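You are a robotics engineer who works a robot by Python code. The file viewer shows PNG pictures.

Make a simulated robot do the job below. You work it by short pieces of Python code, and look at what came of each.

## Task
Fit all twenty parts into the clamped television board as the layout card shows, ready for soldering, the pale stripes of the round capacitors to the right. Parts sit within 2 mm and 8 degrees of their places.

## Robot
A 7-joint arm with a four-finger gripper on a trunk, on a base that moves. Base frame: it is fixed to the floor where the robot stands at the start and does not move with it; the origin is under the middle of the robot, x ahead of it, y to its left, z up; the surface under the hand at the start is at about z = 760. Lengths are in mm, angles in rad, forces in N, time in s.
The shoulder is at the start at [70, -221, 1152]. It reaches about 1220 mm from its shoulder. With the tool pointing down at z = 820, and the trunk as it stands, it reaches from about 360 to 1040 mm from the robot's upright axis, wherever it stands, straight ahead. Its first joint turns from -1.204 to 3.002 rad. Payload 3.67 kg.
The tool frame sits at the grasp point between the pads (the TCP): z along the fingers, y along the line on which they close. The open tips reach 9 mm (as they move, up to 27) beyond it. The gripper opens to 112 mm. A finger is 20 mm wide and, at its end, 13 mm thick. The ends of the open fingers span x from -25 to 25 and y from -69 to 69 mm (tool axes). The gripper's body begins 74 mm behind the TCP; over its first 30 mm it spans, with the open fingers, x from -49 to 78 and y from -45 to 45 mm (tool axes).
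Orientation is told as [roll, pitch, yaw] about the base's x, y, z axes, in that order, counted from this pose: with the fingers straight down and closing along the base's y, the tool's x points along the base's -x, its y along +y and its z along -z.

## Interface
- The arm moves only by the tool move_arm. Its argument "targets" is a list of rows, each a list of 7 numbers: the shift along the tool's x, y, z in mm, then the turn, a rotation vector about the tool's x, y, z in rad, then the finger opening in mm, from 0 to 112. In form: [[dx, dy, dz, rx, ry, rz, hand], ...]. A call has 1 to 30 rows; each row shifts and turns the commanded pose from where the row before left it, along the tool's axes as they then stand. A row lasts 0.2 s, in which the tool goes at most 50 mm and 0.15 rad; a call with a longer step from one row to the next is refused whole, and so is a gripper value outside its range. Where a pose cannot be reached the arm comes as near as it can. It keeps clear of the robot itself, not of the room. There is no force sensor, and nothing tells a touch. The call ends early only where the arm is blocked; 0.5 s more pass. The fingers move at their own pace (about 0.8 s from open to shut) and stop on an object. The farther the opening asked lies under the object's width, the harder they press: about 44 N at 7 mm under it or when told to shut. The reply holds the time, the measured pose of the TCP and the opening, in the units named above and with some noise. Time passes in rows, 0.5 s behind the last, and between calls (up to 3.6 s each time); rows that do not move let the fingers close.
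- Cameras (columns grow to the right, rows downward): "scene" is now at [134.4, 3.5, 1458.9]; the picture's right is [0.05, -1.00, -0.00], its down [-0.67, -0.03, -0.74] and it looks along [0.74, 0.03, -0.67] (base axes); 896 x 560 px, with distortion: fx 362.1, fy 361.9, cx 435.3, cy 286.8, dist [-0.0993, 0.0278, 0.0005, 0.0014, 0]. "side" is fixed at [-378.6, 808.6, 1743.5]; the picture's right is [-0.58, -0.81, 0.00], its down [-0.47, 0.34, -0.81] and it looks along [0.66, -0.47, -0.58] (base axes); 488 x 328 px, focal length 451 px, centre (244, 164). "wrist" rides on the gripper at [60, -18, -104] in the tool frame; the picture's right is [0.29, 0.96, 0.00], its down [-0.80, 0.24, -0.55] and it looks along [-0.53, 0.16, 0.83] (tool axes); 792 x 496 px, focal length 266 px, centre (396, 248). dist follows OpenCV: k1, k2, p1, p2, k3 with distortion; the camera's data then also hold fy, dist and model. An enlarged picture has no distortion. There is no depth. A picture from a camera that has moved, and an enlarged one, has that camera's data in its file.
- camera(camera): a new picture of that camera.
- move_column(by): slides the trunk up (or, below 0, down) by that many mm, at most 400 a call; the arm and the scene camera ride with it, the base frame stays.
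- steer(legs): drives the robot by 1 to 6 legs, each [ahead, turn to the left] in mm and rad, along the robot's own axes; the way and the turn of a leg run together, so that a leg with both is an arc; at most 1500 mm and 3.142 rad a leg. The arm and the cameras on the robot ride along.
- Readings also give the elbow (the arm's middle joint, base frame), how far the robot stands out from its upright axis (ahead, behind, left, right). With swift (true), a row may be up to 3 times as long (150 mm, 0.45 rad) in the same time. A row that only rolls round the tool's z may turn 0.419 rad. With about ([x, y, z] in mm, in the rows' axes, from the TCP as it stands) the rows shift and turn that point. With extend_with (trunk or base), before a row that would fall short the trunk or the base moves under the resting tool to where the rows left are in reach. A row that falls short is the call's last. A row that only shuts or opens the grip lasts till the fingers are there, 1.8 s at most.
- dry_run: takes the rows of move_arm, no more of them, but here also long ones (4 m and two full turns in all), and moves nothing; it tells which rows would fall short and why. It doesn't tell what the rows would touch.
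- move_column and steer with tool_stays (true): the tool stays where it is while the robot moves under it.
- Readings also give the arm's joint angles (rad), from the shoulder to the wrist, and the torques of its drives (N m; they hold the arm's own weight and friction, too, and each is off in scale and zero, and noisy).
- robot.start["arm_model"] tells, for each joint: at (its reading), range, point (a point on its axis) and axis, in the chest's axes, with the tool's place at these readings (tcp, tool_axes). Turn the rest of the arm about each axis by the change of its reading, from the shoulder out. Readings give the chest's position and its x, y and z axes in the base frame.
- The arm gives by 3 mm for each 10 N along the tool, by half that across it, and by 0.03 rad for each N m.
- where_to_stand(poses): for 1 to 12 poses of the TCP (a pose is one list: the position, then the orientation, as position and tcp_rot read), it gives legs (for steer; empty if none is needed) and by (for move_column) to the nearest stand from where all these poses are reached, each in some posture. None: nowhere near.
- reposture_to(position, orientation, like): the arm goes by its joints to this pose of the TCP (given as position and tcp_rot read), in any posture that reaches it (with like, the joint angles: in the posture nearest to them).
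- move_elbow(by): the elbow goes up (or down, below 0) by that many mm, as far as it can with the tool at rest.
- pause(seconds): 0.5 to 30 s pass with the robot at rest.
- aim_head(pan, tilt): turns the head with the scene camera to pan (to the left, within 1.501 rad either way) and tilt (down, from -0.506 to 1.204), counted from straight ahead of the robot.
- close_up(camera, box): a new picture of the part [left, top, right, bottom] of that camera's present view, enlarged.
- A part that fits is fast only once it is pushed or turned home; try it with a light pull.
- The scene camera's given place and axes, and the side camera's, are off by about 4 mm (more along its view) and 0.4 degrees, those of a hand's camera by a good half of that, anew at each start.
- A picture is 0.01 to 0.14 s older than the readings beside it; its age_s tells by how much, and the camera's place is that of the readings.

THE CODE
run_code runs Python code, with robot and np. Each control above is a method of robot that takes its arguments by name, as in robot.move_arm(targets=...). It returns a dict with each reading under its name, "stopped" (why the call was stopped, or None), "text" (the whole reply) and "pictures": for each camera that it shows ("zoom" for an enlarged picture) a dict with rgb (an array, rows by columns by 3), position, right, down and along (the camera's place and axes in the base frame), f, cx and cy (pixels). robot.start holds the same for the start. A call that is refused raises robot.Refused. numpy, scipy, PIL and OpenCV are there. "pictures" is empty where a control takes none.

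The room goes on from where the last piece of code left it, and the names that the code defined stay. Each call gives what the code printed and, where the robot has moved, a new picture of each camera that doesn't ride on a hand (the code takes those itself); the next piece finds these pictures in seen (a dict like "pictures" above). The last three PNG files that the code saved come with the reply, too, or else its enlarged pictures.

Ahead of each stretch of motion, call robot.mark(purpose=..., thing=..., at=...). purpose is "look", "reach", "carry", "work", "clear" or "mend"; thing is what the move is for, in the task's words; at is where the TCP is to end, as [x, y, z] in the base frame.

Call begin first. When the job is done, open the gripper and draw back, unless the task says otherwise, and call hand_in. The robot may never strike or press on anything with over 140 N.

Request:
begin()

```text
The code runs in /workdir/runs/start0.
time_s: 0.0
position: [698.4, -217.4, 1083.4]
tcp_rot: [0.0, 0.001, 0.0]
grip_width: 111.9
joint angles: [2.704, 0.051, 0.051, 1.888, -0.091, -0.82, 0.087]
joint torques: [33.99, 0.0, 1.33, -18.75, 0.02, 0.07, -0.16]
elbow: [322.7, -243.7, 1606.9]
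trunk travel left (down, up): [-600.0, 240.0]
robot x, y, heading: [-1.1, -1.0, -0.002]
stands out: [757.0, 280.0, 300.0, 306.0]
chest position: [0.3, 0.4, 1151.9]
chest axes: [[1.0, 0.0, -0.0002], [0.0, 1.0, 0.0003], [0.0002, -0.0003, 1.0]]
head pan, tilt: [0.045, 0.74]
at 0 s; pictures: scene, side
```

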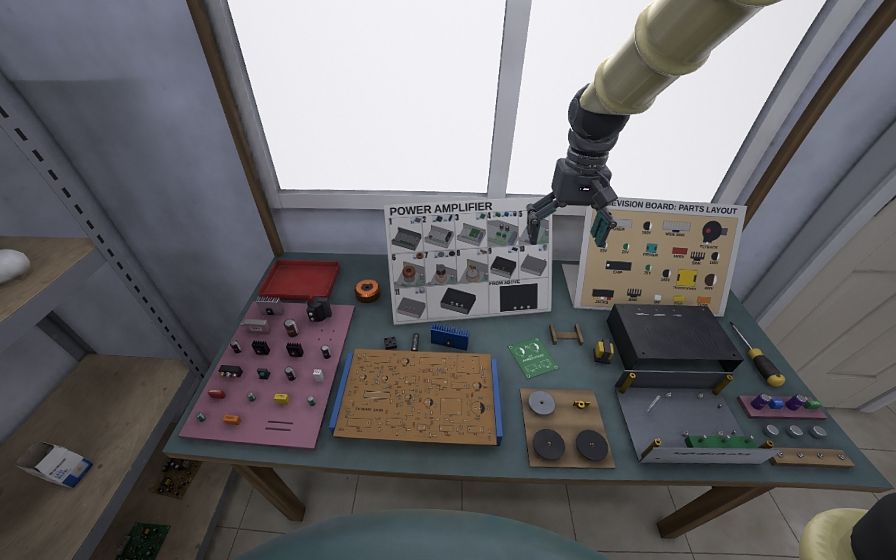

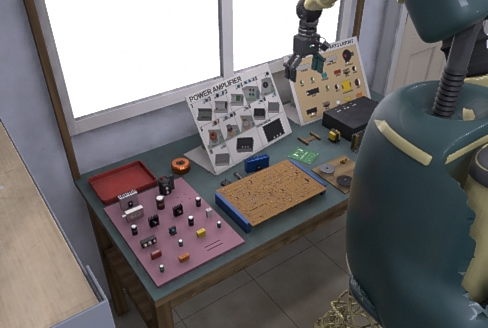

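```python
import numpy as np, cv2
from PIL import Image
print(robot.start.keys())
for k,v in robot.start.items():
    if k not in('pictures',): print(k, v)
def save(p,name):
    Image.fromarray(p['rgb']).save(name)
r=robot.close_up(camera='scene',box=[570,190,750,320]); card=r['pictures']['zoom']; save(card,'card.png')
print({k:v for k,v in card.items() if k!='rgb'}, card['rgb'].shape)
r=robot.close_up(camera='scene',box=[325,335,510,455]); brd=r['pictures']['zoom']; save(brd,'brd.png')
r=robot.close_up(camera='scene',box=[170,285,370,455]); mat=r['pictures']['zoom']; save(mat,'mat.png')
```

```text
dict_keys(['stopped', 'text', 'time_s', 'position', 'tcp_rot', 'grip_width', 'joint angles', 'joint torques', 'elbow', 'trunk travel left (down, up)', 'robot x, y, heading', 'stands out', 'chest position', 'chest axes', 'head pan, tilt', 'pictures', 'arm_model'])
stopped None
text time_s: 0.0
position: [698.4, -217.4, 1083.4]
tcp_rot: [0.0, 0.001, 0.0]
grip_width: 111.9
joint angles: [2.704, 0.051, 0.051, 1.888, -0.091, -0.82, 0.087]
joint torques: [33.99, 0.0, 1.33, -18.75, 0.02, 0.07, -0.16]
elbow: [322.7, -243.7, 1606.9]
trunk travel left (down, up): [-600.0, 240.0]
robot x, y, heading: [-1.1, -1.0, -0.002]
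stands out: [757.0, 280.0, 300.0, 306.0]
chest position: [0.3, 0.4, 1151.9]
chest axes: [[1.0, 0.0, -0.0002], [0.0, 1.0, 0.0003], [0.0002, -0.0003, 1.0]]
head pan, tilt: [0.045, 0.74]
time_s 0.0
position [698.4, -217.4, 1083.4]
tcp_rot [0.0, 0.001, 0.0]
grip_width 111.9
joint angles [2.704, 0.051, 0.051, 1.888, -0.091, -0.82, 0.087]
joint torques [33.99, 0.0, 1.33, -18.75, 0.02, 0.07, -0.16]
elbow [322.7, -243.7, 1606.9]
trunk travel left (down, up) [-600.0, 240.0]
robot x, y, heading [-1.1, -1.0, -0.002]
stands out [757.0, 280.0, 300.0, 306.0]
chest position [0.3, 0.4, 1151.9]
chest axes [[1.0, 0.0, -0.0002], [0.0, 1.0, 0.0003], [0.0002, -0.0003, 1.0]]
head pan, tilt [0.045, 0.74]
arm_model {'at': [2.70386, 0.05009, 0.05061, 1.88757, -0.09128, -0.82048, 0.08692], 'range': [[-1.15192, 2.96706], [-0.40143, 2.56563], [-2.56563, 2.56563], [0.03491, 2.51327], [-2.86234, 2.86234], [-2.00713, 2.00713], [-3.00197, 3.00197]], 'point': [[69.8, -135.8, 0.1], [69.8, -221.1, 0.2], [135.8, -228.9, 141.3], [323.0, -245.2, 455.2], [459.9, -236.6, 377.1], [697.8, -215.9, 154.6], [697.8, -215.9, 99.6]], 'axis': [[0.0, -1.0, 0.0003], [0.9058, -0.0001, -0.4237], [0.4231, -0.0497, 0.9047], [-0.0246, 0.9975, 0.0663], [0.7289, 0.0633, -0.6817], [0.0869, -0.9962, 0.0003], [0.0002, -0.0003, -1.0]], 'slides': [False, False, False, False, False, False, False], 'tcp': [697.9, -216.0, -66.9], 'tool_axes': [[-1.0, -0.0001, -0.0002], [-0.0001, 1.0, -0.0003], [0.0002, -0.0003, -1.0]]}
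{'position': array([ 134.4,    3.5, 1458.9]), 'right': array([ 4.58e-02, -9.99e-01, -3.00e-04]), 'down': array([-0.6733, -0.0306, -0.7387]), 'along': array([ 0.7379,  0.034 , -0.674 ]), 'f': 1463.9, 'cx': -508.6, 'cy': 420.4, 'age_s': 0.045} (563, 896, 3)
at 0 s; pictures: card.png, brd.png, mat.png
```

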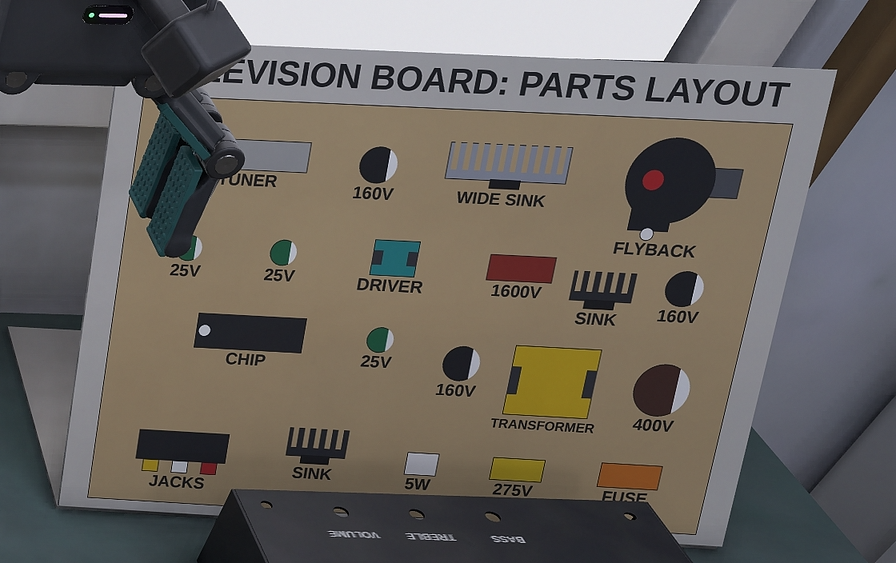

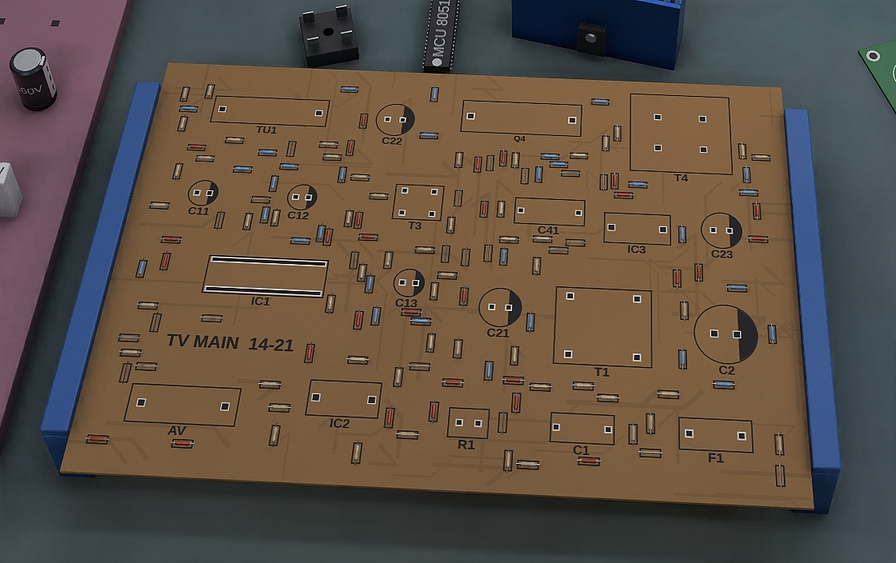

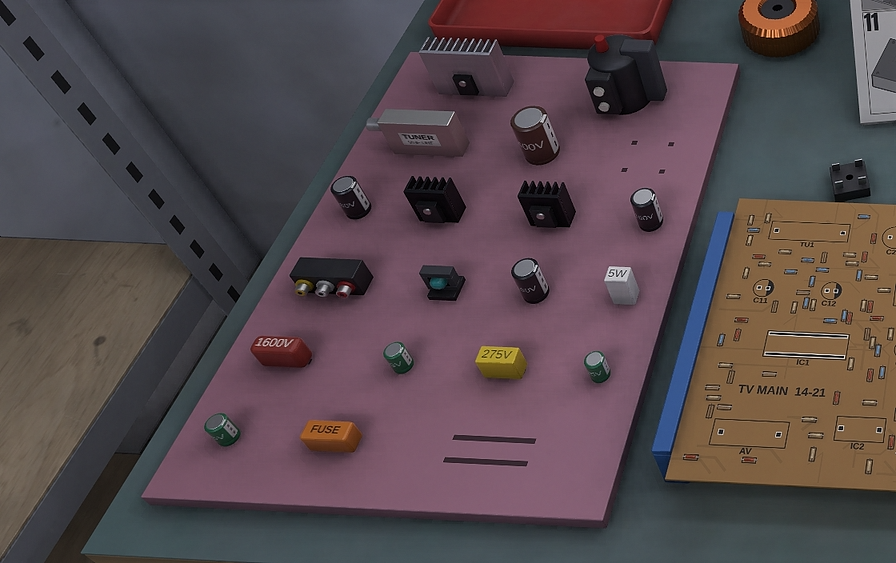

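```python
def cu(box,name,cam='scene'):
    r=robot.close_up(camera=cam,box=box); p=r['pictures']['zoom']; save(p,name); return p
a=cu([350,270,500,365],'a.png')
b=cu([500,305,650,400],'b.png')
c=cu([600,290,870,480],'c.png')
```

```text
at 0 s; pictures: a.png, b.png, c.png
```

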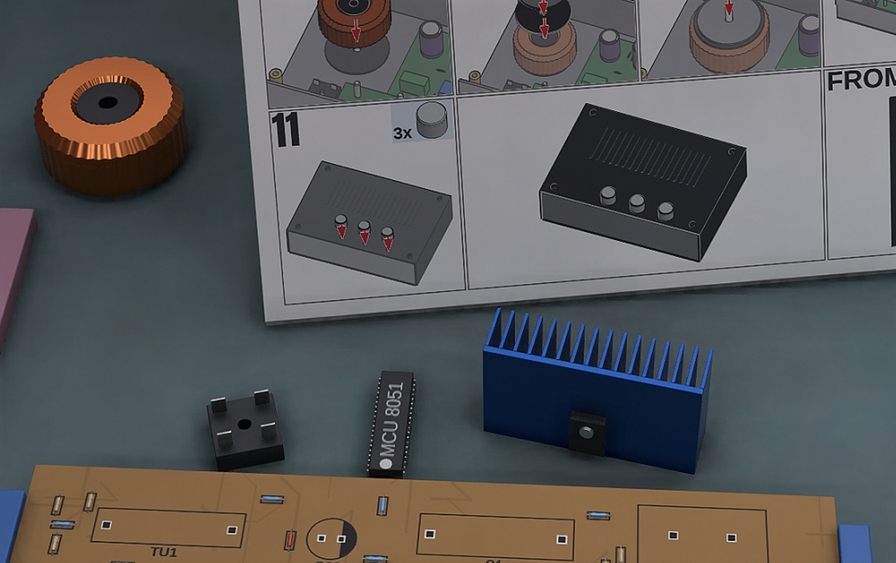

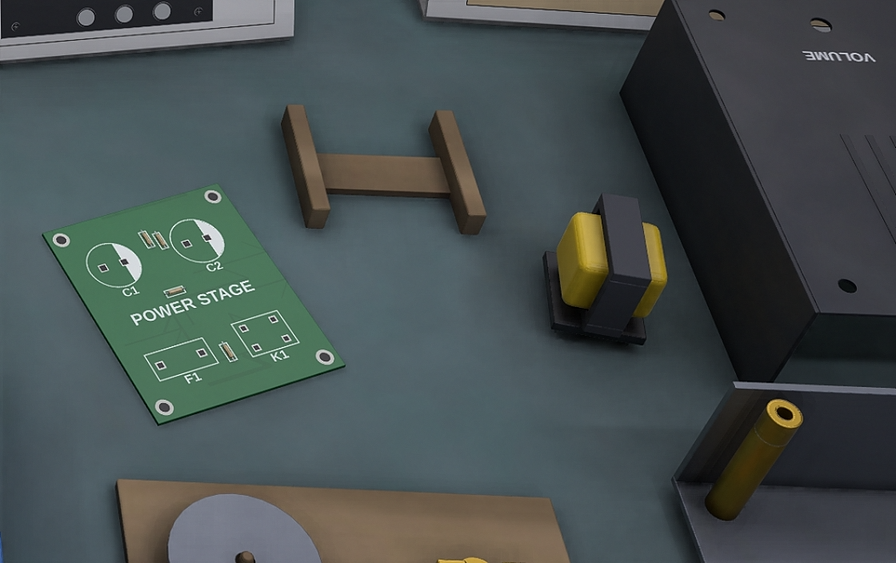

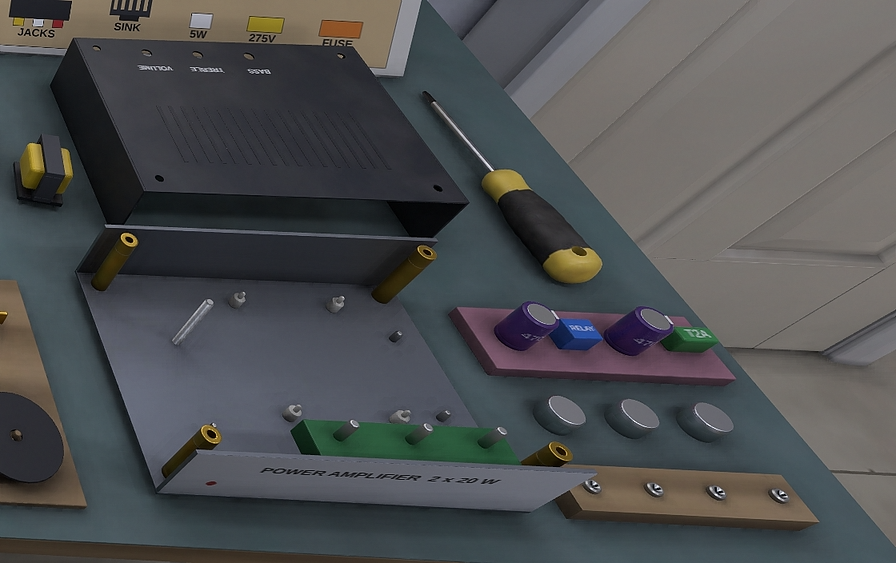

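```python
m1=cu([228,285,348,360],'m1.png')
m2=cu([205,335,345,423],'m2.png')
m3=cu([185,375,335,455],'m3.png')
for p in (m1,m2,m3): print({k:v for k,v in p.items() if k!='rgb'}, p['rgb'].shape)
print({k:v for k,v in robot.start['pictures']['scene'].items() if k!='rgb'})
print({k:v for k,v in robot.start['pictures']['side'].items() if k!='rgb'})
```

```text
{'position': array([ 134.4,    3.5, 1458.9]), 'right': array([ 4.58e-02, -9.99e-01, -3.00e-04]), 'down': array([-0.6733, -0.0306, -0.7387]), 'along': array([ 0.7379,  0.034 , -0.674 ]), 'f': 2545.0, 'cx': 1514.0, 'cy': 21.3, 'age_s': 0.045} (563, 896, 3)
{'position': array([ 134.4,    3.5, 1458.9]), 'right': array([ 4.58e-02, -9.99e-01, -3.00e-04]), 'down': array([-0.6733, -0.0306, -0.7387]), 'along': array([ 0.7379,  0.034 , -0.674 ]), 'f': 2134.0, 'cx': 1432.8, 'cy': -284.9, 'age_s': 0.045} (563, 896, 3)
{'position': array([ 134.4,    3.5, 1458.9]), 'right': array([ 4.58e-02, -9.99e-01, -3.00e-04]), 'down': array([-0.6733, -0.0306, -0.7387]), 'along': array([ 0.7379,  0.034 , -0.674 ]), 'f': 1957.3, 'cx': 1445.9, 'cy': -445.1, 'age_s': 0.045} (563, 896, 3)
{'position': array([ 134.4,    3.5, 1458.9]), 'right': array([ 4.58e-02, -9.99e-01, -3.00e-04]), 'down': array([-0.6733, -0.0306, -0.7387]), 'along': array([ 0.7379,  0.034 , -0.674 ]), 'f': 362.1, 'cx': 435.3, 'cy': 286.8, 'fy': 361.9, 'dist': array([-0.0993,  0.0278,  0.0005,  0.0014,  0.    ]), 'model': 'radial', 'age_s': 0.045}
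{'position': array([-378.6,  808.6, 1743.5]), 'right': array([-0.5824, -0.8129,  0.    ]), 'down': array([-0.4743,  0.3398, -0.8121]), 'along': array([ 0.6602, -0.473 , -0.5835]), 'f': 450.6, 'cx': 244.0, 'cy': 164.0, 'age_s': 0.018}
at 0 s; pictures: m1.png, m2.png, m3.png
```

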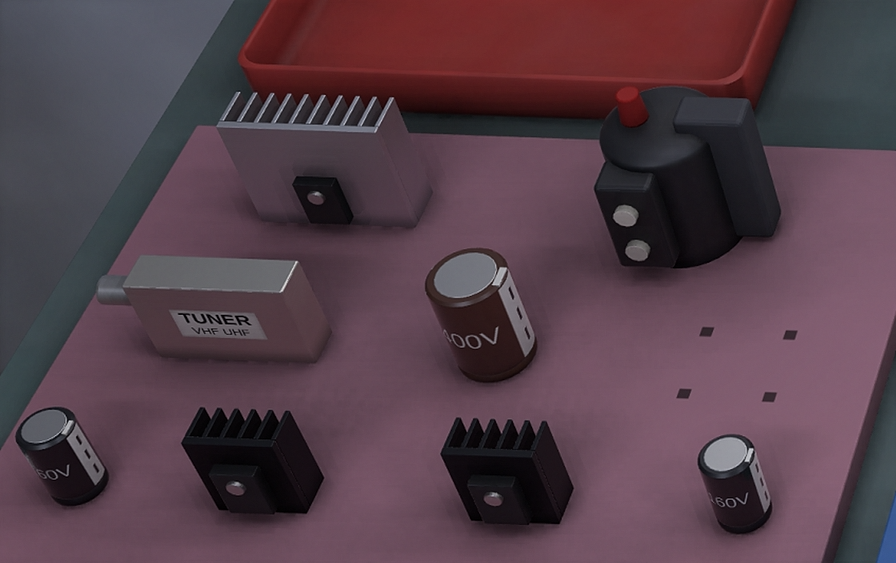

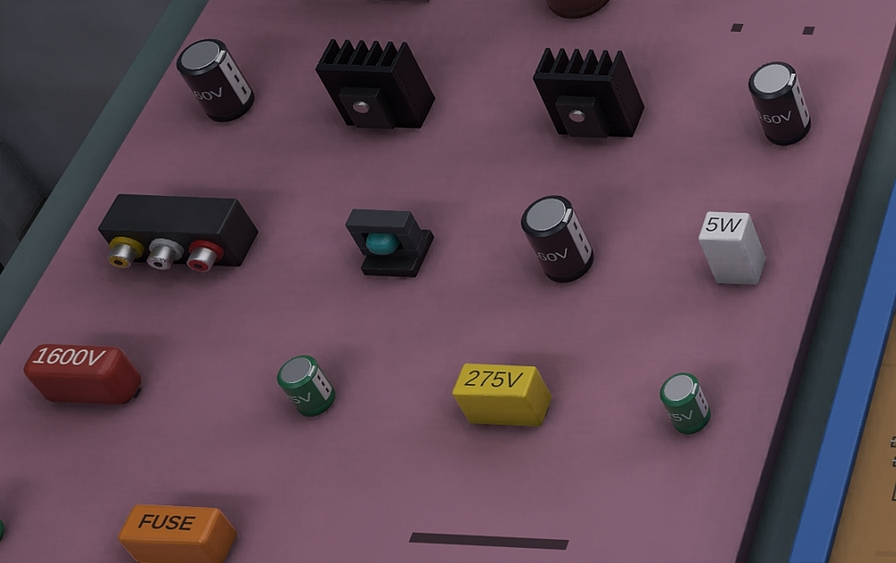

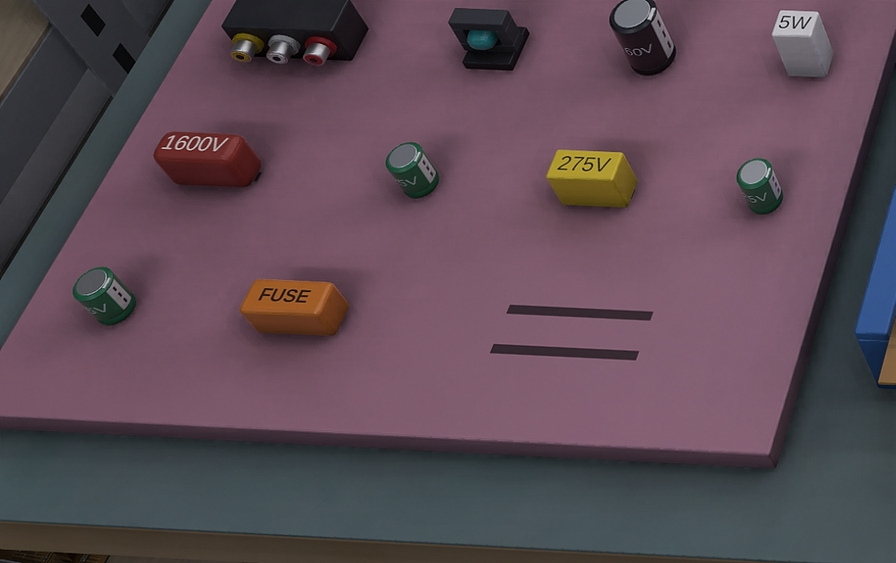

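```python
r=robot.camera(camera='wrist'); w0=r['pictures']['wrist']; save(w0,'w0.png')
print(r['text'])
print({k:v for k,v in w0.items() if k!='rgb'})
s1=cu([95,165,255,295],'s1.png','side')
s2=cu([205,130,365,240],'s2.png','side')
```

```text
taken
{'position': array([ 636.2, -233.5, 1188.2]), 'right': array([-0.2881,  0.9576,  0.001 ]), 'down': array([0.7976, 0.2393, 0.5537]), 'along': array([ 0.5301,  0.1603, -0.8327]), 'f': 266.0, 'cx': 396.0, 'cy': 248.0, 'age_s': 0.028}
at 0 s; pictures: w0.png, s1.png, s2.png
```

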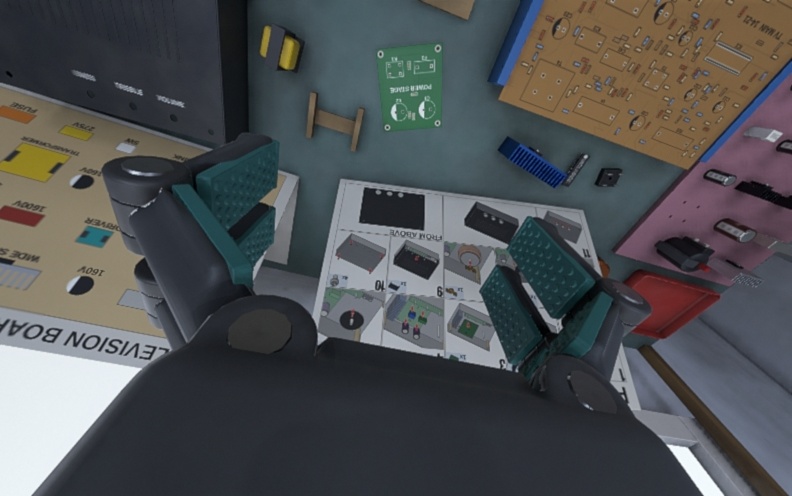

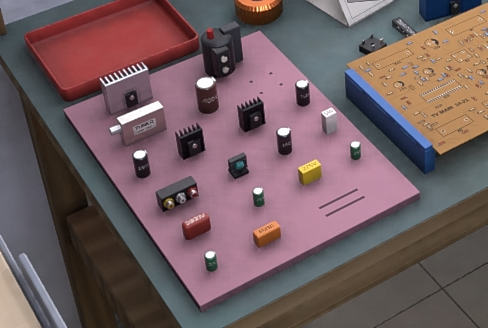

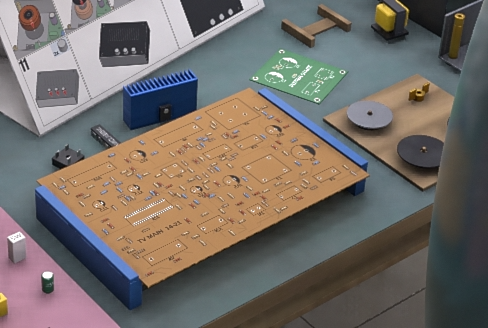

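```python
from scipy.spatial.transform import Rotation as Rot
from scipy.optimize import least_squares
def ray(p,u,v):
    if 'dist' in p and p.get('dist') is not None:
        K=np.array([[p['f'],0,p['cx']],[0,p.get('fy',p['f']),p['cy']],[0,0,1]])
        x,y=cv2.undistortPoints(np.array([[[u,v]]],float),K,np.array(p['dist']))[0,0]
    else:
        x=(u-p['cx'])/p['f']; y=(v-p['cy'])/p['f']
    d=p['along']+x*p['right']+y*p['down']
    return np.array(p['position'],float), d/np.linalg.norm(d)
def onz(p,u,v,z):
    o,d=ray(p,u,v); return o+d*(z-o[2])/d[2]
def proj(p,X):
    X=np.atleast_2d(X)-p['position']
    c=np.stack([X@p['right'],X@p['down'],X@p['along']],1)
    if 'dist' in p and p.get('dist') is not None:
        K=np.array([[p['f'],0,p['cx']],[0,p.get('fy',p['f']),p['cy']],[0,0,1]])
        return cv2.projectPoints(c,np.zeros(3),np.zeros(3),K,np.array(p['dist']))[0][:,0]
    return np.stack([p['cx']+p['f']*c[:,0]/c[:,2],p['cy']+p['f']*c[:,1]/c[:,2]],1)
def tri(obs):
    A=np.zeros((3,3));b=np.zeros(3)
    rs=[ray(*o) for o in obs]
    for o,d in rs:
        M=np.eye(3)-np.outer(d,d);A+=M;b+=M@o
    X=np.linalg.solve(A,b)
    return X,[float(np.linalg.norm((np.eye(3)-np.outer(d,d))@(X-o))) for o,d in rs]
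np.set_printoptions(precision=2,suppress=True,linewidth=160)
# board corners
for nm,a_,b_ in [('FL',(168,63),(44,185)),('FR',(781,88),(252,86)),('NL',(60,472),(149,287)),('NR',(815,508),(371,174))]:
    print(nm,tri([(brd,*a_),(s2,*b_)]))
for nm,a_,b_ in [('FL',(168,63),(687,168)),('FR',(781,88),(499,97))]:
    print(nm,tri([(brd,*a_),(w0,*b_)]))
print('mat NR',tri([(mat,605,521),(s1,419,195)]), tri([(mat,142,497),(s1,201,305)]), tri([(mat,738,65),(s1,260,31)]),tri([(mat,738,65),(w0,615,252)]))
g1=cu([90,110,310,360],'g1.png','wrist')
g2=cu([460,200,680,420],'g2.png','wrist')
```

```text
FL (array([622.82, 205.56, 802.19]), [10.712275559593401, 10.712275559593284])
FR (array([621.28, -97.14, 809.31]), [6.437564681308115, 6.437564681308274])
NL (array([421.45, 207.86, 798.78]), [7.073382509035122, 7.073382509035138])
NR (array([419.57, -99.32, 801.92]), [7.13005946592312, 7.13005946592334])
FL (array([628.8 , 205.92, 806.29]), [3.856594904413845, 3.856594904413734])
FR (array([626.86, -99.02, 808.45]), [3.94435278814629, 3.9443527881464044])
mat NR (array([410.04, 248.78, 764.16]), [7.004534469705058, 7.004534469705098]) (array([409.56, 535.59, 769.45]), [6.68842326577317, 6.688423265773172]) (array([792.19, 248.1 , 773.15]), [5.91456137265353, 5.91456137265371]) (array([791.54, 246.5 , 777.23]), [3.8497831518798455, 3.849783151880043])
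at 0 s; pictures: g1.png, g2.png
```

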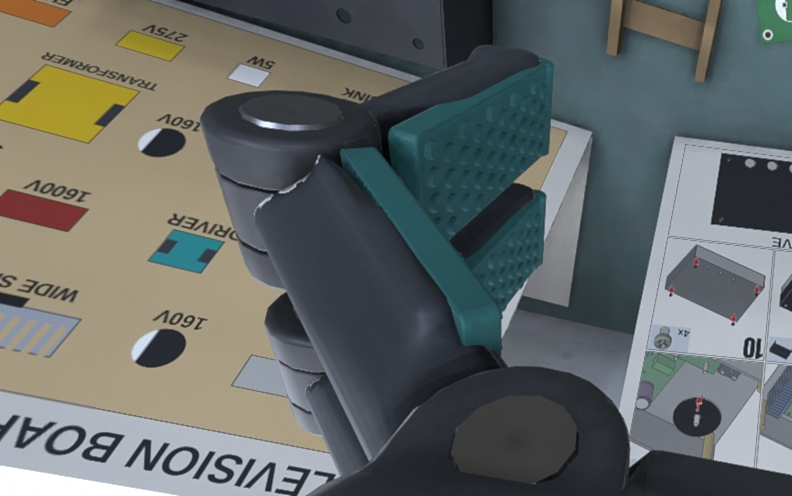

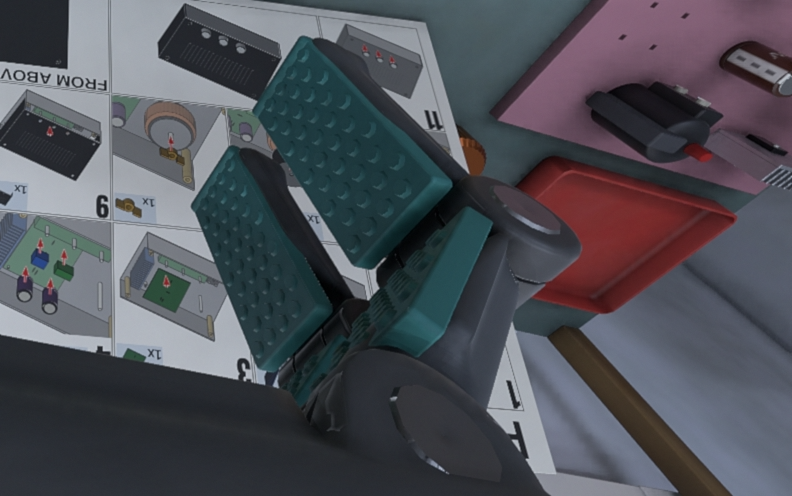

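```python
def tiles(cam,boxes):
    return [robot.close_up(camera=cam,box=list(map(float,b)))['pictures']['zoom'] for b in boxes]
def ortho(pics,x0,x1,y0,y1,z,s):
    # picture up = +x, picture right = -y
    H=int((x1-x0)*s);W=int((y1-y0)*s)
    xs=x1-(np.arange(H)+.5)/s; ys=y1-(np.arange(W)+.5)/s
    X=np.stack([np.repeat(xs,W),np.tile(ys,H),np.full(H*W,float(z))],1)
    acc=np.zeros((H,W,3),np.float32);ws=np.zeros((H,W),np.float32)
    for p in pics:
        uv=proj(p,X).reshape(H,W,2).astype(np.float32)-0.5
        h,w=p['rgb'].shape[:2]
        im=cv2.remap(p['rgb'],uv[...,0],uv[...,1],cv2.INTER_CUBIC)
        wt=np.clip(np.minimum(np.minimum(uv[...,0],w-1-uv[...,0]),np.minimum(uv[...,1],h-1-uv[...,1])),0,30)
        acc+=im*wt[...,None];ws+=wt
    return (acc/np.maximum(ws,1e-6)[...,None]).clip(0,255).astype(np.uint8)
def grid(im,x0,x1,y0,y1,s,step=20):
    im=im.copy()
    for x in np.arange(np.ceil(x0/step)*step,x1,step):
        r=int((x1-x)*s); cv2.line(im,(0,r),(12,r),(255,255,0),1); cv2.putText(im,str(int(x)),(14,r+4),0,0.4,(255,255,0),1)
    for y in np.arange(np.ceil(y0/step)*step,y1,step):
        c=int((y1-y)*s); cv2.line(im,(c,0),(c,12),(255,255,0),1); cv2.putText(im,str(int(y)),(c-10,24),0,0.4,(255,255,0),1)
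    return im
SB=tiles('scene',[[325,340,435,409],[400,340,510,409],[325,385,435,454],[400,385,510,454]])
ob=ortho(SB,405,650,-120,230,802,4)
Image.fromarray(grid(ob,405,650,-120,230,4)).save('ob.png')
SM=[m1,m2,m3,mat]+tiles('scene',[[260,290,370,359],[240,345,350,414]])
om=ortho(SM,400,840,235,560,770,3)
Image.fromarray(grid(om,400,840,235,560,3)).save('om.png')
```

```text
at 0 s; pictures: ob.png, om.png
```

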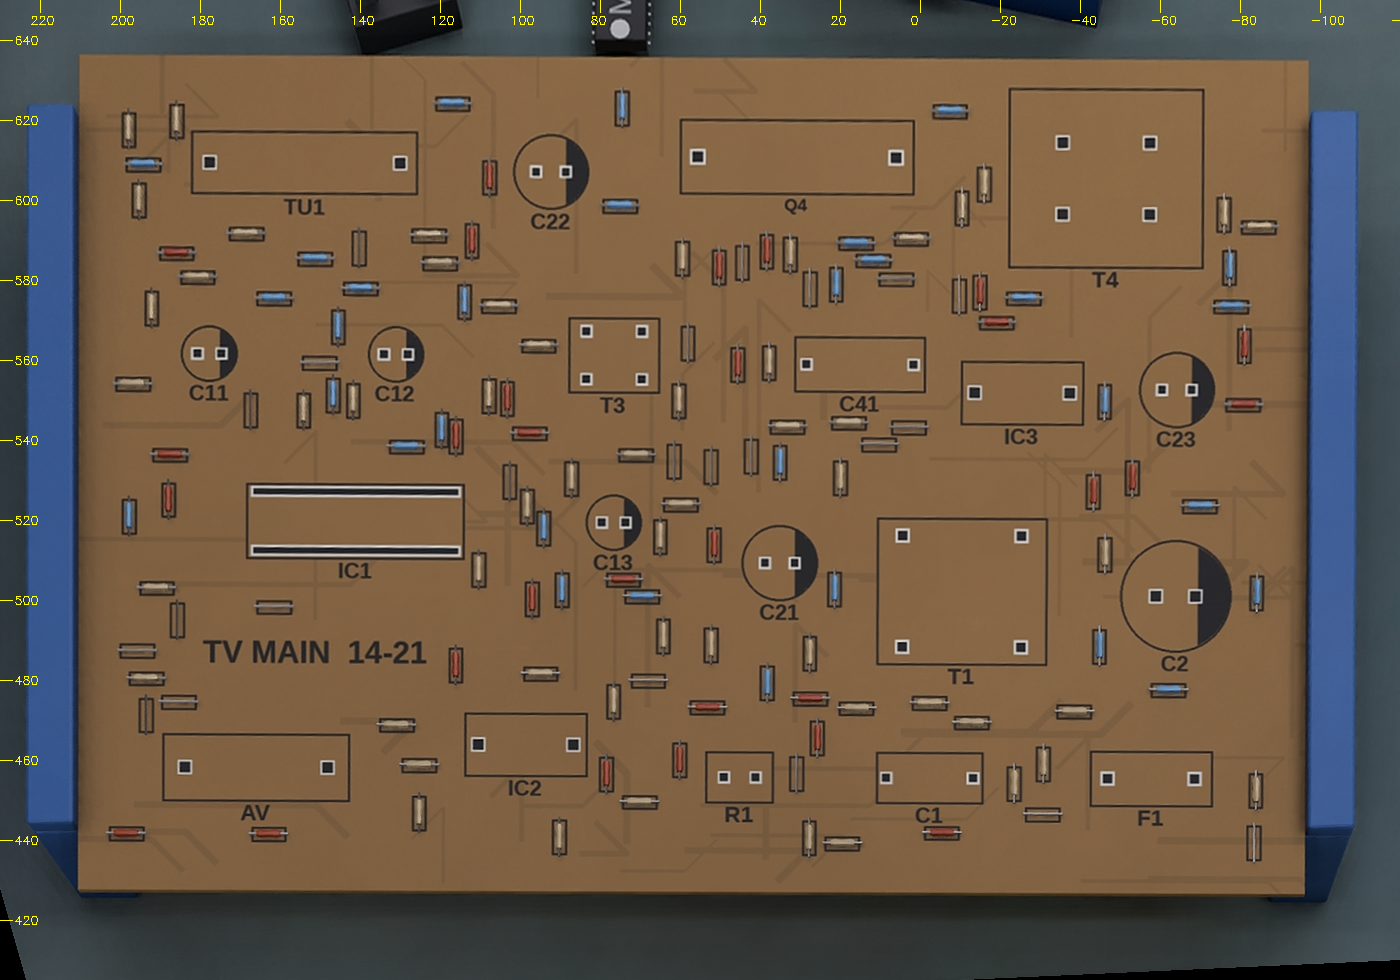

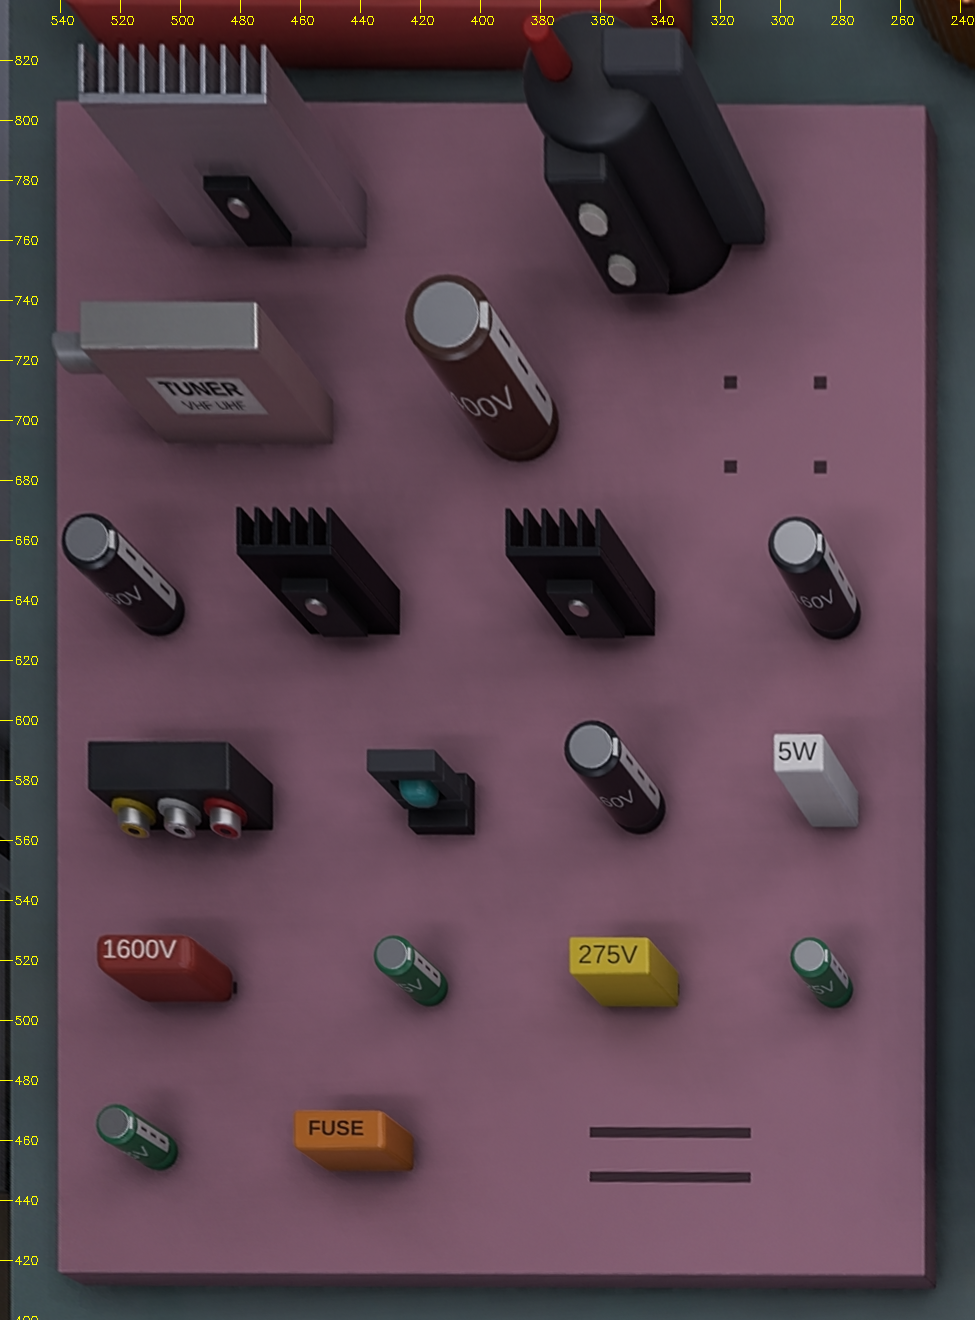

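```python
for i in range(4):
    r=robot.camera(camera='wrist'); p=r['pictures']['wrist']
    print(list(r.keys()), p['position'],p['right']*1000,p['along']*1000)
print('transformer',onz(b,595,300,766),' chip',onz(a,391,420,770))
h=np.pi/2
for yaw in (h,-h,0):
    P=[[767,467,830,0,0,yaw],[456,507,800,0,0,yaw],[765,338,840,0,0,yaw],[456,-58,830,0,0,yaw],[605,-46,870,0,0,yaw],[458,166,830,0,0,yaw],[635,507,810,0,0,yaw],[699,477,820,0,0,yaw]]
    r=robot.where_to_stand(poses=P); print(yaw,r['text'])
    r=robot.where_to_stand(poses=P+[[640,-320,810,0,0,0]]); print(yaw,r['text'])
```

```text
['stopped', 'text', 'taken', 'pictures'] [ 636.2 -233.5 1188.2] [-288.1  957.6    1. ] [ 530.1  160.3 -832.7]
['stopped', 'text', 'taken', 'pictures'] [ 636.2 -233.5 1188.2] [-288.1  957.6    1. ] [ 530.1  160.3 -832.7]
['stopped', 'text', 'taken', 'pictures'] [ 636.2 -233.5 1188.2] [-288.1  957.6    1. ] [ 530.1  160.3 -832.7]
['stopped', 'text', 'taken', 'pictures'] [ 636.2 -233.5 1188.2] [-288.1  957.6    1. ] [ 530.1  160.3 -832.7]
transformer [ 664.34 -369.68  766.  ]  chip [690.1   78.41 770.  ]
1.5707963267948966 legs: [[0.0, -1.571], [-300.0, 0.0], [0.0, 1.571]]
by: 0.0
1.5707963267948966 legs: [[0.0, -1.571], [-300.0, 0.0], [0.0, 1.571]]
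by: 0.0
-1.5707963267948966 legs: [[0.0, -1.571], [-300.0, 0.0], [0.0, 1.571]]
by: 0.0
-1.5707963267948966 legs: [[0.0, -1.571], [-300.0, 0.0], [0.0, 1.571]]
by: 0.0
0 legs: [[0.0, -1.571], [-225.0, 0.0], [0.0, 1.571]]
by: 0.0
0 legs: [[0.0, -1.571], [-225.0, 0.0], [0.0, 1.571]]
by: 0.0
at 0 s; pictures: scene, side
```

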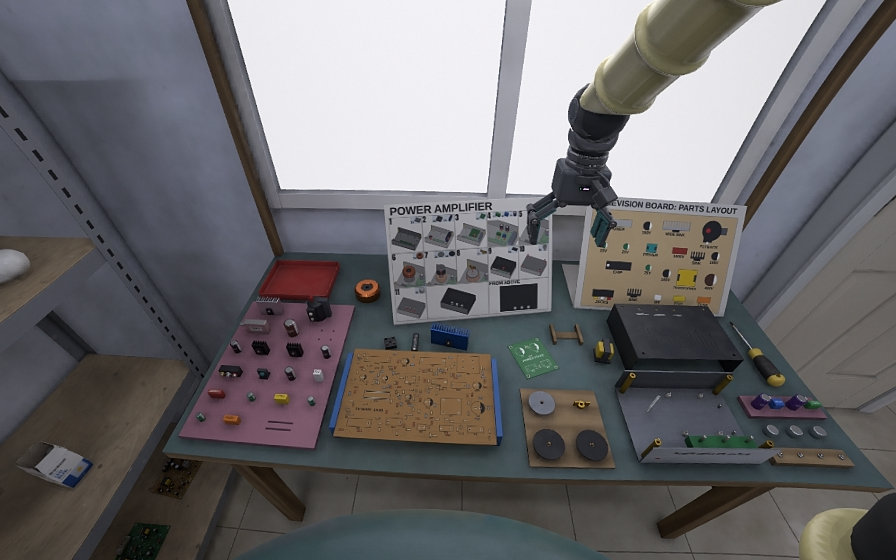

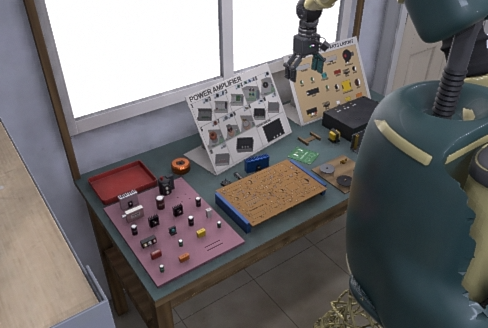

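```python
AM=robot.start['arm_model']
q0=np.array(AM['at']);PT=np.array(AM['point']);AX=np.array(AM['axis']);AX=AX/np.linalg.norm(AX,axis=1)[:,None]
RG=np.array(AM['range']);T0=np.array(AM['tcp']);RT0=np.array(AM['tool_axes']).T
def fk(q,full=False):
    R=np.eye(3);t=np.zeros(3);pts=[];axs=[]
    for i in range(7):
        pts.append(R@PT[i]+t);axs.append(R@AX[i])
        Ri=Rot.from_rotvec(AX[i]*(q[i]-q0[i])).as_matrix()
        t=t+R@(PT[i]-Ri@PT[i]);R=R@Ri
    if full: return R@T0+t,R@RT0,np.array(pts),np.array(axs)
    return R@T0+t,R@RT0
RD=np.diag([-1.,1,-1])
def Rof(rpy): return Rot.from_euler('xyz',rpy).as_matrix()@RD
def ik(P,R,qi):
    def f(q):
        p,r=fk(q); return np.r_[p-P,200*Rot.from_matrix(r@R.T).as_rotvec(),0.5*(q-qi)]
    s=least_squares(f,np.clip(qi,RG[:,0]+1e-3,RG[:,1]-1e-3),bounds=(RG[:,0],RG[:,1]))
    return s.x,np.linalg.norm(s.fun[:6])
pts={'wsink':[767,467,835],'25Vl':[456,507,800],'160l':[635,507,810],'F1':[456,-58,830],'R1':[456,45,840],'T4':[605,-46,870],'AV':[458,166,830],'trafo':[664,-370,810]}
for (bx,by,th) in [(0,0,0),(0,0,0.3),(0,0,0.45),(0,300,0)]:
  for yaw in (h,-h):
    print('base',bx,by,th,'yaw',round(yaw,2))
    Rb=Rot.from_euler('z',th).as_matrix()
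    for k,P in pts.items():
        Pc=Rb.T@(np.array(P)-[bx,by,1152]); Rc=Rb.T@Rof([0,0,yaw])
        qi=q0.copy(); qi[6]=-yaw
        q,e=ik(Pc,Rc,qi); print('  ',k,q,round(e,1))
sc0=robot.start['pictures']['scene']
print('shelf',[onz(sc0,u,v,0) for u,v in [(218,490),(205,555)]], 'legs',[onz(sc0,u,v,0) for u,v in [(298,518),(668,538)]])
```

```text
base 0 0 0 yaw 1.57
   wsink [ 1.43 -0.4   1.57  0.76 -1.7  -1.44 -0.41] 19.7
   25Vl [ 1.25 -0.4   1.57  1.36 -1.89 -1.6   0.18] 8.8
   160l [ 1.36 -0.4   1.57  1.02 -1.78 -1.48 -0.15] 15.3
   F1 [ 2.49 -0.26  0.31  2.4   0.15 -0.05 -1.32] 0.0
   R1 [ 2.56 -0.4   0.48  2.3   0.25 -0.16 -1.21] 0.0
   T4 [ 2.48 -0.23  0.23  2.09  0.1  -0.36 -1.34] 0.0
   AV [ 2.46 -0.4   0.67  2.11 -0.53 -0.31 -0.3 ] 0.0
   trafo [ 2.32  0.24 -0.13  1.95 -0.19 -0.36 -1.65] 0.0
base 0 0 0 yaw -1.57
   wsink [ 1.43 -0.4   1.57  0.76 -1.7  -1.44  2.73] 19.8
   25Vl [ 0.84 -0.4   1.89  1.43 -2.39 -1.87  3.  ] 36.9
   160l [ 1.36 -0.4   1.57  1.02 -1.78 -1.48  2.99] 15.4
   F1 [ 2.49 -0.26  0.31  2.4   0.15 -0.05  1.82] 0.0
   R1 [ 2.56 -0.4   0.48  2.3   0.25 -0.16  1.93] 0.0
   T4 [ 2.48 -0.23  0.23  2.09  0.1  -0.36  1.8 ] 0.0
   AV [ 2.46 -0.4   0.67  2.11 -0.53 -0.31  2.84] 0.0
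   trafo [ 2.32  0.24 -0.13  1.95 -0.19 -0.36  1.49] 0.0
base 0 0 0.3 yaw 1.57
   wsink [ 1.96 -0.4   0.32  0.97 -0.19 -0.97 -0.68] 0.0
   25Vl [ 2.05 -0.4   0.81  1.51 -0.82 -0.77  0.12] 0.0
   160l [ 2.   -0.4   0.57  1.19 -0.48 -0.86 -0.35] 0.0
   F1 [ 2.46 -0.07  0.06  2.51 -0.5   0.02 -0.68] 11.1
   R1 [ 2.51 -0.21  0.26  2.45  0.27 -0.03 -1.21] 0.0
   T4 [ 2.5  -0.02 -0.01  2.25  0.09 -0.25 -1.36] 0.0
   AV [ 2.52 -0.39  0.39  2.26  0.37 -0.17 -1.09] 0.0
   trafo [ 2.46  0.48 -0.44  2.07 -0.22 -0.27 -1.69] 0.0
base 0 0 0.3 yaw -1.57
   wsink [ 1.96 -0.4   0.32  0.97 -0.19 -0.97  2.46] 0.0
   25Vl [ 2.08 -0.4   0.75  1.5  -0.59 -0.72  3.  ] 24.7
   160l [ 2.   -0.4   0.57  1.19 -0.48 -0.86  2.79] 0.0
   F1 [ 2.46 -0.07  0.06  2.51 -0.5   0.02  2.46] 11.0
   R1 [ 2.51 -0.21  0.26  2.45  0.27 -0.03  1.93] 0.0
   T4 [ 2.5  -0.02 -0.01  2.25  0.09 -0.25  1.78] 0.0
   AV [ 2.52 -0.39  0.39  2.26  0.37 -0.17  2.05] 0.0
   trafo [ 2.46  0.48 -0.44  2.07 -0.22 -0.27  1.45] 0.0
base 0 0 0.45 yaw 1.57
   wsink [ 2.03 -0.38  0.06  1.13  0.15 -0.88 -0.85] 0.0
   25Vl [ 2.18 -0.4   0.6   1.6  -0.5  -0.61 -0.04] 0.0
   160l [ 2.1  -0.4   0.31  1.32 -0.11 -0.74 -0.54] 0.0
   F1 [ 2.44  0.13 -0.04  2.51 -1.01 -0.08 -0.22] 32.6
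   R1 [ 2.49 -0.1   0.14  2.51  0.08  0.02 -1.03] 2.4
   T4 [ 2.53  0.09 -0.16  2.32  0.08 -0.2  -1.38] 0.0
   AV [ 2.49 -0.28  0.29  2.34  0.38 -0.11 -1.1 ] 0.0
   trafo [ 2.57  0.59 -0.64  2.11 -0.24 -0.24 -1.73] 0.0
base 0 0 0.45 yaw -1.57
   wsink [ 2.03 -0.38  0.06  1.13  0.15 -0.88  2.29] 0.0
   25Vl [ 2.18 -0.4   0.58  1.6  -0.41 -0.6   3.  ] 7.6
   160l [ 2.1  -0.4   0.31  1.32 -0.11 -0.74  2.6 ] 0.0
   F1 [ 2.44  0.12 -0.04  2.51 -1.   -0.08  2.92] 32.6
   R1 [ 2.49 -0.1   0.14  2.51  0.09  0.02  2.11] 2.3
   T4 [ 2.53  0.09 -0.16  2.32  0.08 -0.2   1.76] 0.0
   AV [ 2.49 -0.28  0.29  2.34  0.38 -0.11  2.04] 0.0
   trafo [ 2.57  0.59 -0.64  2.11 -0.24 -0.24  1.41] 0.0
base 0 300 0 yaw 1.57
   wsink [ 2.19 -0.4   0.31  1.43 -0.06 -0.7  -1.02] 0.0
   25Vl [ 2.34 -0.4   0.73  2.03 -0.83 -0.38 -0.01] 0.0
   160l [ 2.26 -0.4   0.51  1.69 -0.32 -0.54 -0.67] 0.0
   F1 [ 2.48  0.22 -0.26  2.42 -0.22 -0.03 -1.69] 0.0
   R1 [ 2.49  0.05 -0.07  2.47 -0.09 -0.01 -1.57] 0.0
   T4 [ 2.48  0.19 -0.15  2.12 -0.18 -0.34 -1.64] 0.0
   AV [ 2.47 -0.14  0.17  2.45  0.06 -0.01 -1.41] 0.0
   trafo [ 2.33  0.65 -0.29  1.59 -0.34 -0.6  -1.96] 0.0
base 0 300 0 yaw -1.57
   wsink [ 2.19 -0.4   0.31  1.43 -0.06 -0.71  2.12] 0.0
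   25Vl [ 2.34 -0.4   0.71  2.02 -0.71 -0.38  3.  ] 6.4
   160l [ 2.26 -0.4   0.51  1.69 -0.32 -0.54  2.47] 0.0
   F1 [ 2.48  0.22 -0.26  2.42 -0.22 -0.03  1.45] 0.0
   R1 [ 2.48  0.05 -0.07  2.47 -0.09 -0.01  1.57] 0.0
   T4 [ 2.48  0.19 -0.15  2.12 -0.18 -0.34  1.51] 0.0
   AV [ 2.47 -0.14  0.17  2.45  0.06 -0.01  1.73] 0.0
   trafo [ 2.33  0.65 -0.29  1.59 -0.34 -0.6   1.18] 0.0
shelf [array([535.02, 860.77,   0.  ]), array([325.25, 809.56,   0.  ])] legs [array([466.57, 518.62,   0.  ]), array([ 452.59, -803.48,    0.  ])]
at 0 s; pictures: none, as the robot has not moved
```

```python
for (bx,by,th,dz) in [(-50,320,0,0),(-50,320,0.12,0),(-70,300,0.15,0)]:
  for yaw in (h,):
    print('base',bx,by,th,dz,'yaw',round(yaw,2))
    Rb=Rot.from_euler('z',th).as_matrix()
    for k,P in pts.items():
        Pc=Rb.T@(np.array(P)-[bx,by,1152+dz]); Rc=Rb.T@Rof([0,0,yaw])
        qi=q0.copy(); qi[6]=-yaw
        q,e=ik(Pc,Rc,qi); print('  ',k,q,round(e,1))
tA=cu([575,332,631,367],'tA.png')
cA=cu([385,325,441,360],'cA.png')
cardA=tiles('scene',[[580,205,745,310]])[0]
sideT=cu([318,128,358,155],'sT.png','side')
sideC=tiles('side',[[215,160,265,194]])[0]
```

```text
base -50 320 0 0 yaw 1.57
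   wsink [ 2.13 -0.4   0.23  1.31  0.01 -0.77 -1.12] 0.0
   25Vl [ 2.34 -0.4   0.63  1.98 -0.6  -0.37 -0.3 ] 0.0
   160l [ 2.23 -0.4   0.43  1.61 -0.2  -0.58 -0.83] 0.0
   F1 [ 2.47  0.25 -0.25  2.31 -0.23 -0.13 -1.69] 0.0
   R1 [ 2.47  0.09 -0.09  2.36 -0.12 -0.1  -1.58] 0.0
   T4 [ 2.44  0.22 -0.14  1.99 -0.19 -0.43 -1.65] 0.0
   AV [ 2.45 -0.1   0.12  2.35  0.03 -0.09 -1.44] 0.0
   trafo [ 2.24  0.65 -0.22  1.42 -0.31 -0.7  -1.99] 0.0
base -50 320 0.12 0 yaw 1.57
   wsink [ 2.16 -0.33  0.14  1.41  0.1  -0.72 -1.18] 0.0
   25Vl [ 2.38 -0.4   0.51  2.04 -0.31 -0.28 -0.52] 0.0
   160l [ 2.27 -0.4   0.27  1.68  0.07 -0.52 -1.03] 0.0
   F1 [ 2.51  0.34 -0.39  2.35 -0.25 -0.09 -1.72] 0.0
   R1 [ 2.5   0.18 -0.21  2.42 -0.13 -0.06 -1.6 ] 0.0
   T4 [ 2.49  0.31 -0.26  2.05 -0.2  -0.39 -1.66] 0.0
   AV [ 2.45 -0.01  0.01  2.41  0.02 -0.04 -1.45] 0.0
   trafo [ 2.35  0.77 -0.36  1.47 -0.34 -0.67 -1.99] 0.0
base -70 300 0.15 0 yaw 1.57
   wsink [ 2.12 -0.32  0.12  1.34  0.09 -0.76 -1.16] 0.0
   25Vl [ 2.37 -0.4   0.48  1.99 -0.23 -0.31 -0.59] 0.0
   160l [ 2.24 -0.4   0.24  1.62  0.1  -0.56 -1.04] 0.0
   F1 [ 2.51  0.33 -0.38  2.34 -0.22 -0.11 -1.69] 0.0
   R1 [ 2.49  0.17 -0.2   2.39 -0.11 -0.08 -1.58] 0.0
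   T4 [ 2.48  0.31 -0.26  2.03 -0.18 -0.4  -1.64] 0.0
   AV [ 2.45 -0.02  0.02  2.37  0.04 -0.07 -1.44] 0.0
   trafo [ 2.35  0.77 -0.37  1.47 -0.33 -0.67 -1.97] 0.0
at 0 s; pictures: tA.png, cA.png, sT.png
```

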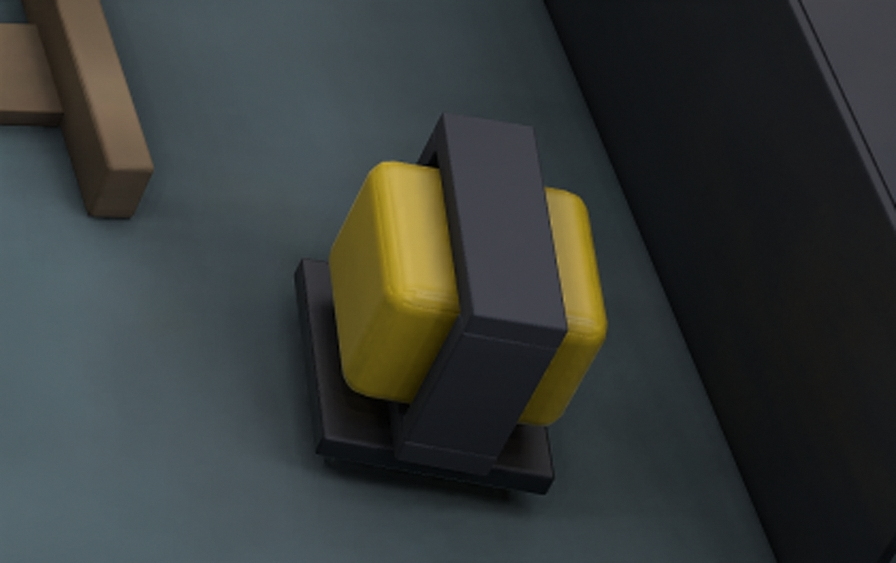

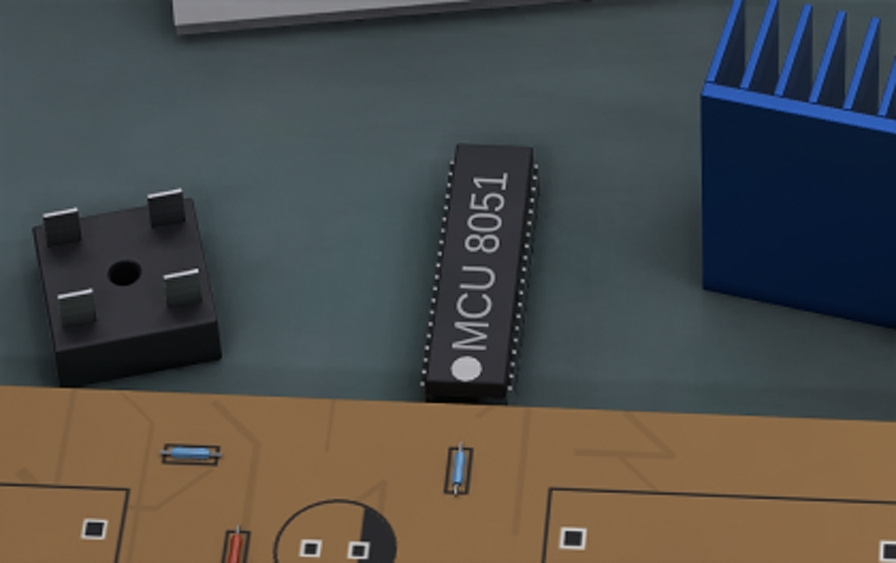

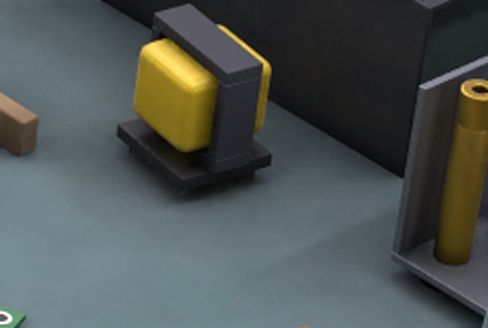

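```python
sd0=robot.start['pictures']['side']
for z in (0,60,120,450,500,900,950,1000):
    print(z,'side',onz(sd0,2,140,z),onz(sd0,100,295,z),'| upper',onz(sc0,92,242,z),onz(sc0,2,316,z),'| mid',onz(sc0,188,365,z),onz(sc0,20,550,z),'| low',onz(sc0,225,480,z),onz(sc0,200,555,z))
x=cu([0,220,330,560],'sh.png')
```

```text
0 side [2842.98  632.65    0.  ] [1128.42  565.18    0.  ] | upper [2120.36 2714.34    0.  ] [1355.57 2672.08    0.  ] | mid [1091.68 1296.08    0.  ] [ 302.39 1469.74    0.  ] | low [573.61 849.43   0.  ] [323.76 827.22   0.  ]
60 side [2732.11  638.7    60.  ] [1076.56  573.55   60.  ] | upper [2038.69 2602.86   60.  ] [1305.35 2562.33   60.  ] | mid [1052.31 1242.92   60.  ] [ 295.48 1409.43   60.  ] | low [555.55 814.64  60.  ] [315.97 793.34  60.  ]
120 side [2621.25  644.76  120.  ] [1024.69  581.93  120.  ] | upper [1957.01 2491.37  120.  ] [1255.13 2452.58  120.  ] | mid [1012.94 1189.76  120.  ] [ 288.57 1349.13  120.  ] | low [537.48 779.85 120.  ] [308.18 759.46 120.  ]
450 side [2011.48  678.06  450.  ] [739.45 628.   450.  ] | upper [1507.79 1878.18  450.  ] [ 978.9  1848.95  450.  ] | mid [796.41 897.38 450.  ] [ 250.57 1017.47  450.  ] | low [438.14 588.5  450.  ] [265.35 573.14 450.  ]
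500 side [1919.1   683.11  500.  ] [696.24 634.98 500.  ] | upper [1439.73 1785.27  500.  ] [ 937.05 1757.49  500.  ] | mid [763.6  853.08 500.  ] [244.82 967.22 500.  ] | low [423.08 559.51 500.  ] [258.86 544.91 500.  ]
900 side [1179.99  723.47  900.  ] [350.49 690.83 900.  ] | upper [ 895.22 1042.02  900.  ] [ 602.23 1025.82  900.  ] | mid [501.13 498.68 900.  ] [198.76 565.21 900.  ] | low [302.66 327.57 900.  ] [206.94 319.06 900.  ]
950 side [1087.6   728.52  950.  ] [307.27 697.81 950.  ] | upper [827.15 949.11 950.  ] [560.38 934.37 950.  ] | mid [468.32 454.38 950.  ] [193.   514.96 950.  ] | low [287.61 298.58 950.  ] [200.45 290.83 950.  ]
1000 side [ 995.21  733.57 1000.  ] [ 264.05  704.79 1000.  ] | upper [ 759.09  856.2  1000.  ] [ 518.52  842.91 1000.  ] | mid [ 435.51  410.08 1000.  ] [ 187.24  464.71 1000.  ] | low [ 272.55  269.59 1000.  ] [ 193.96  262.6  1000.  ]
at 0 s; pictures: sh.png
```

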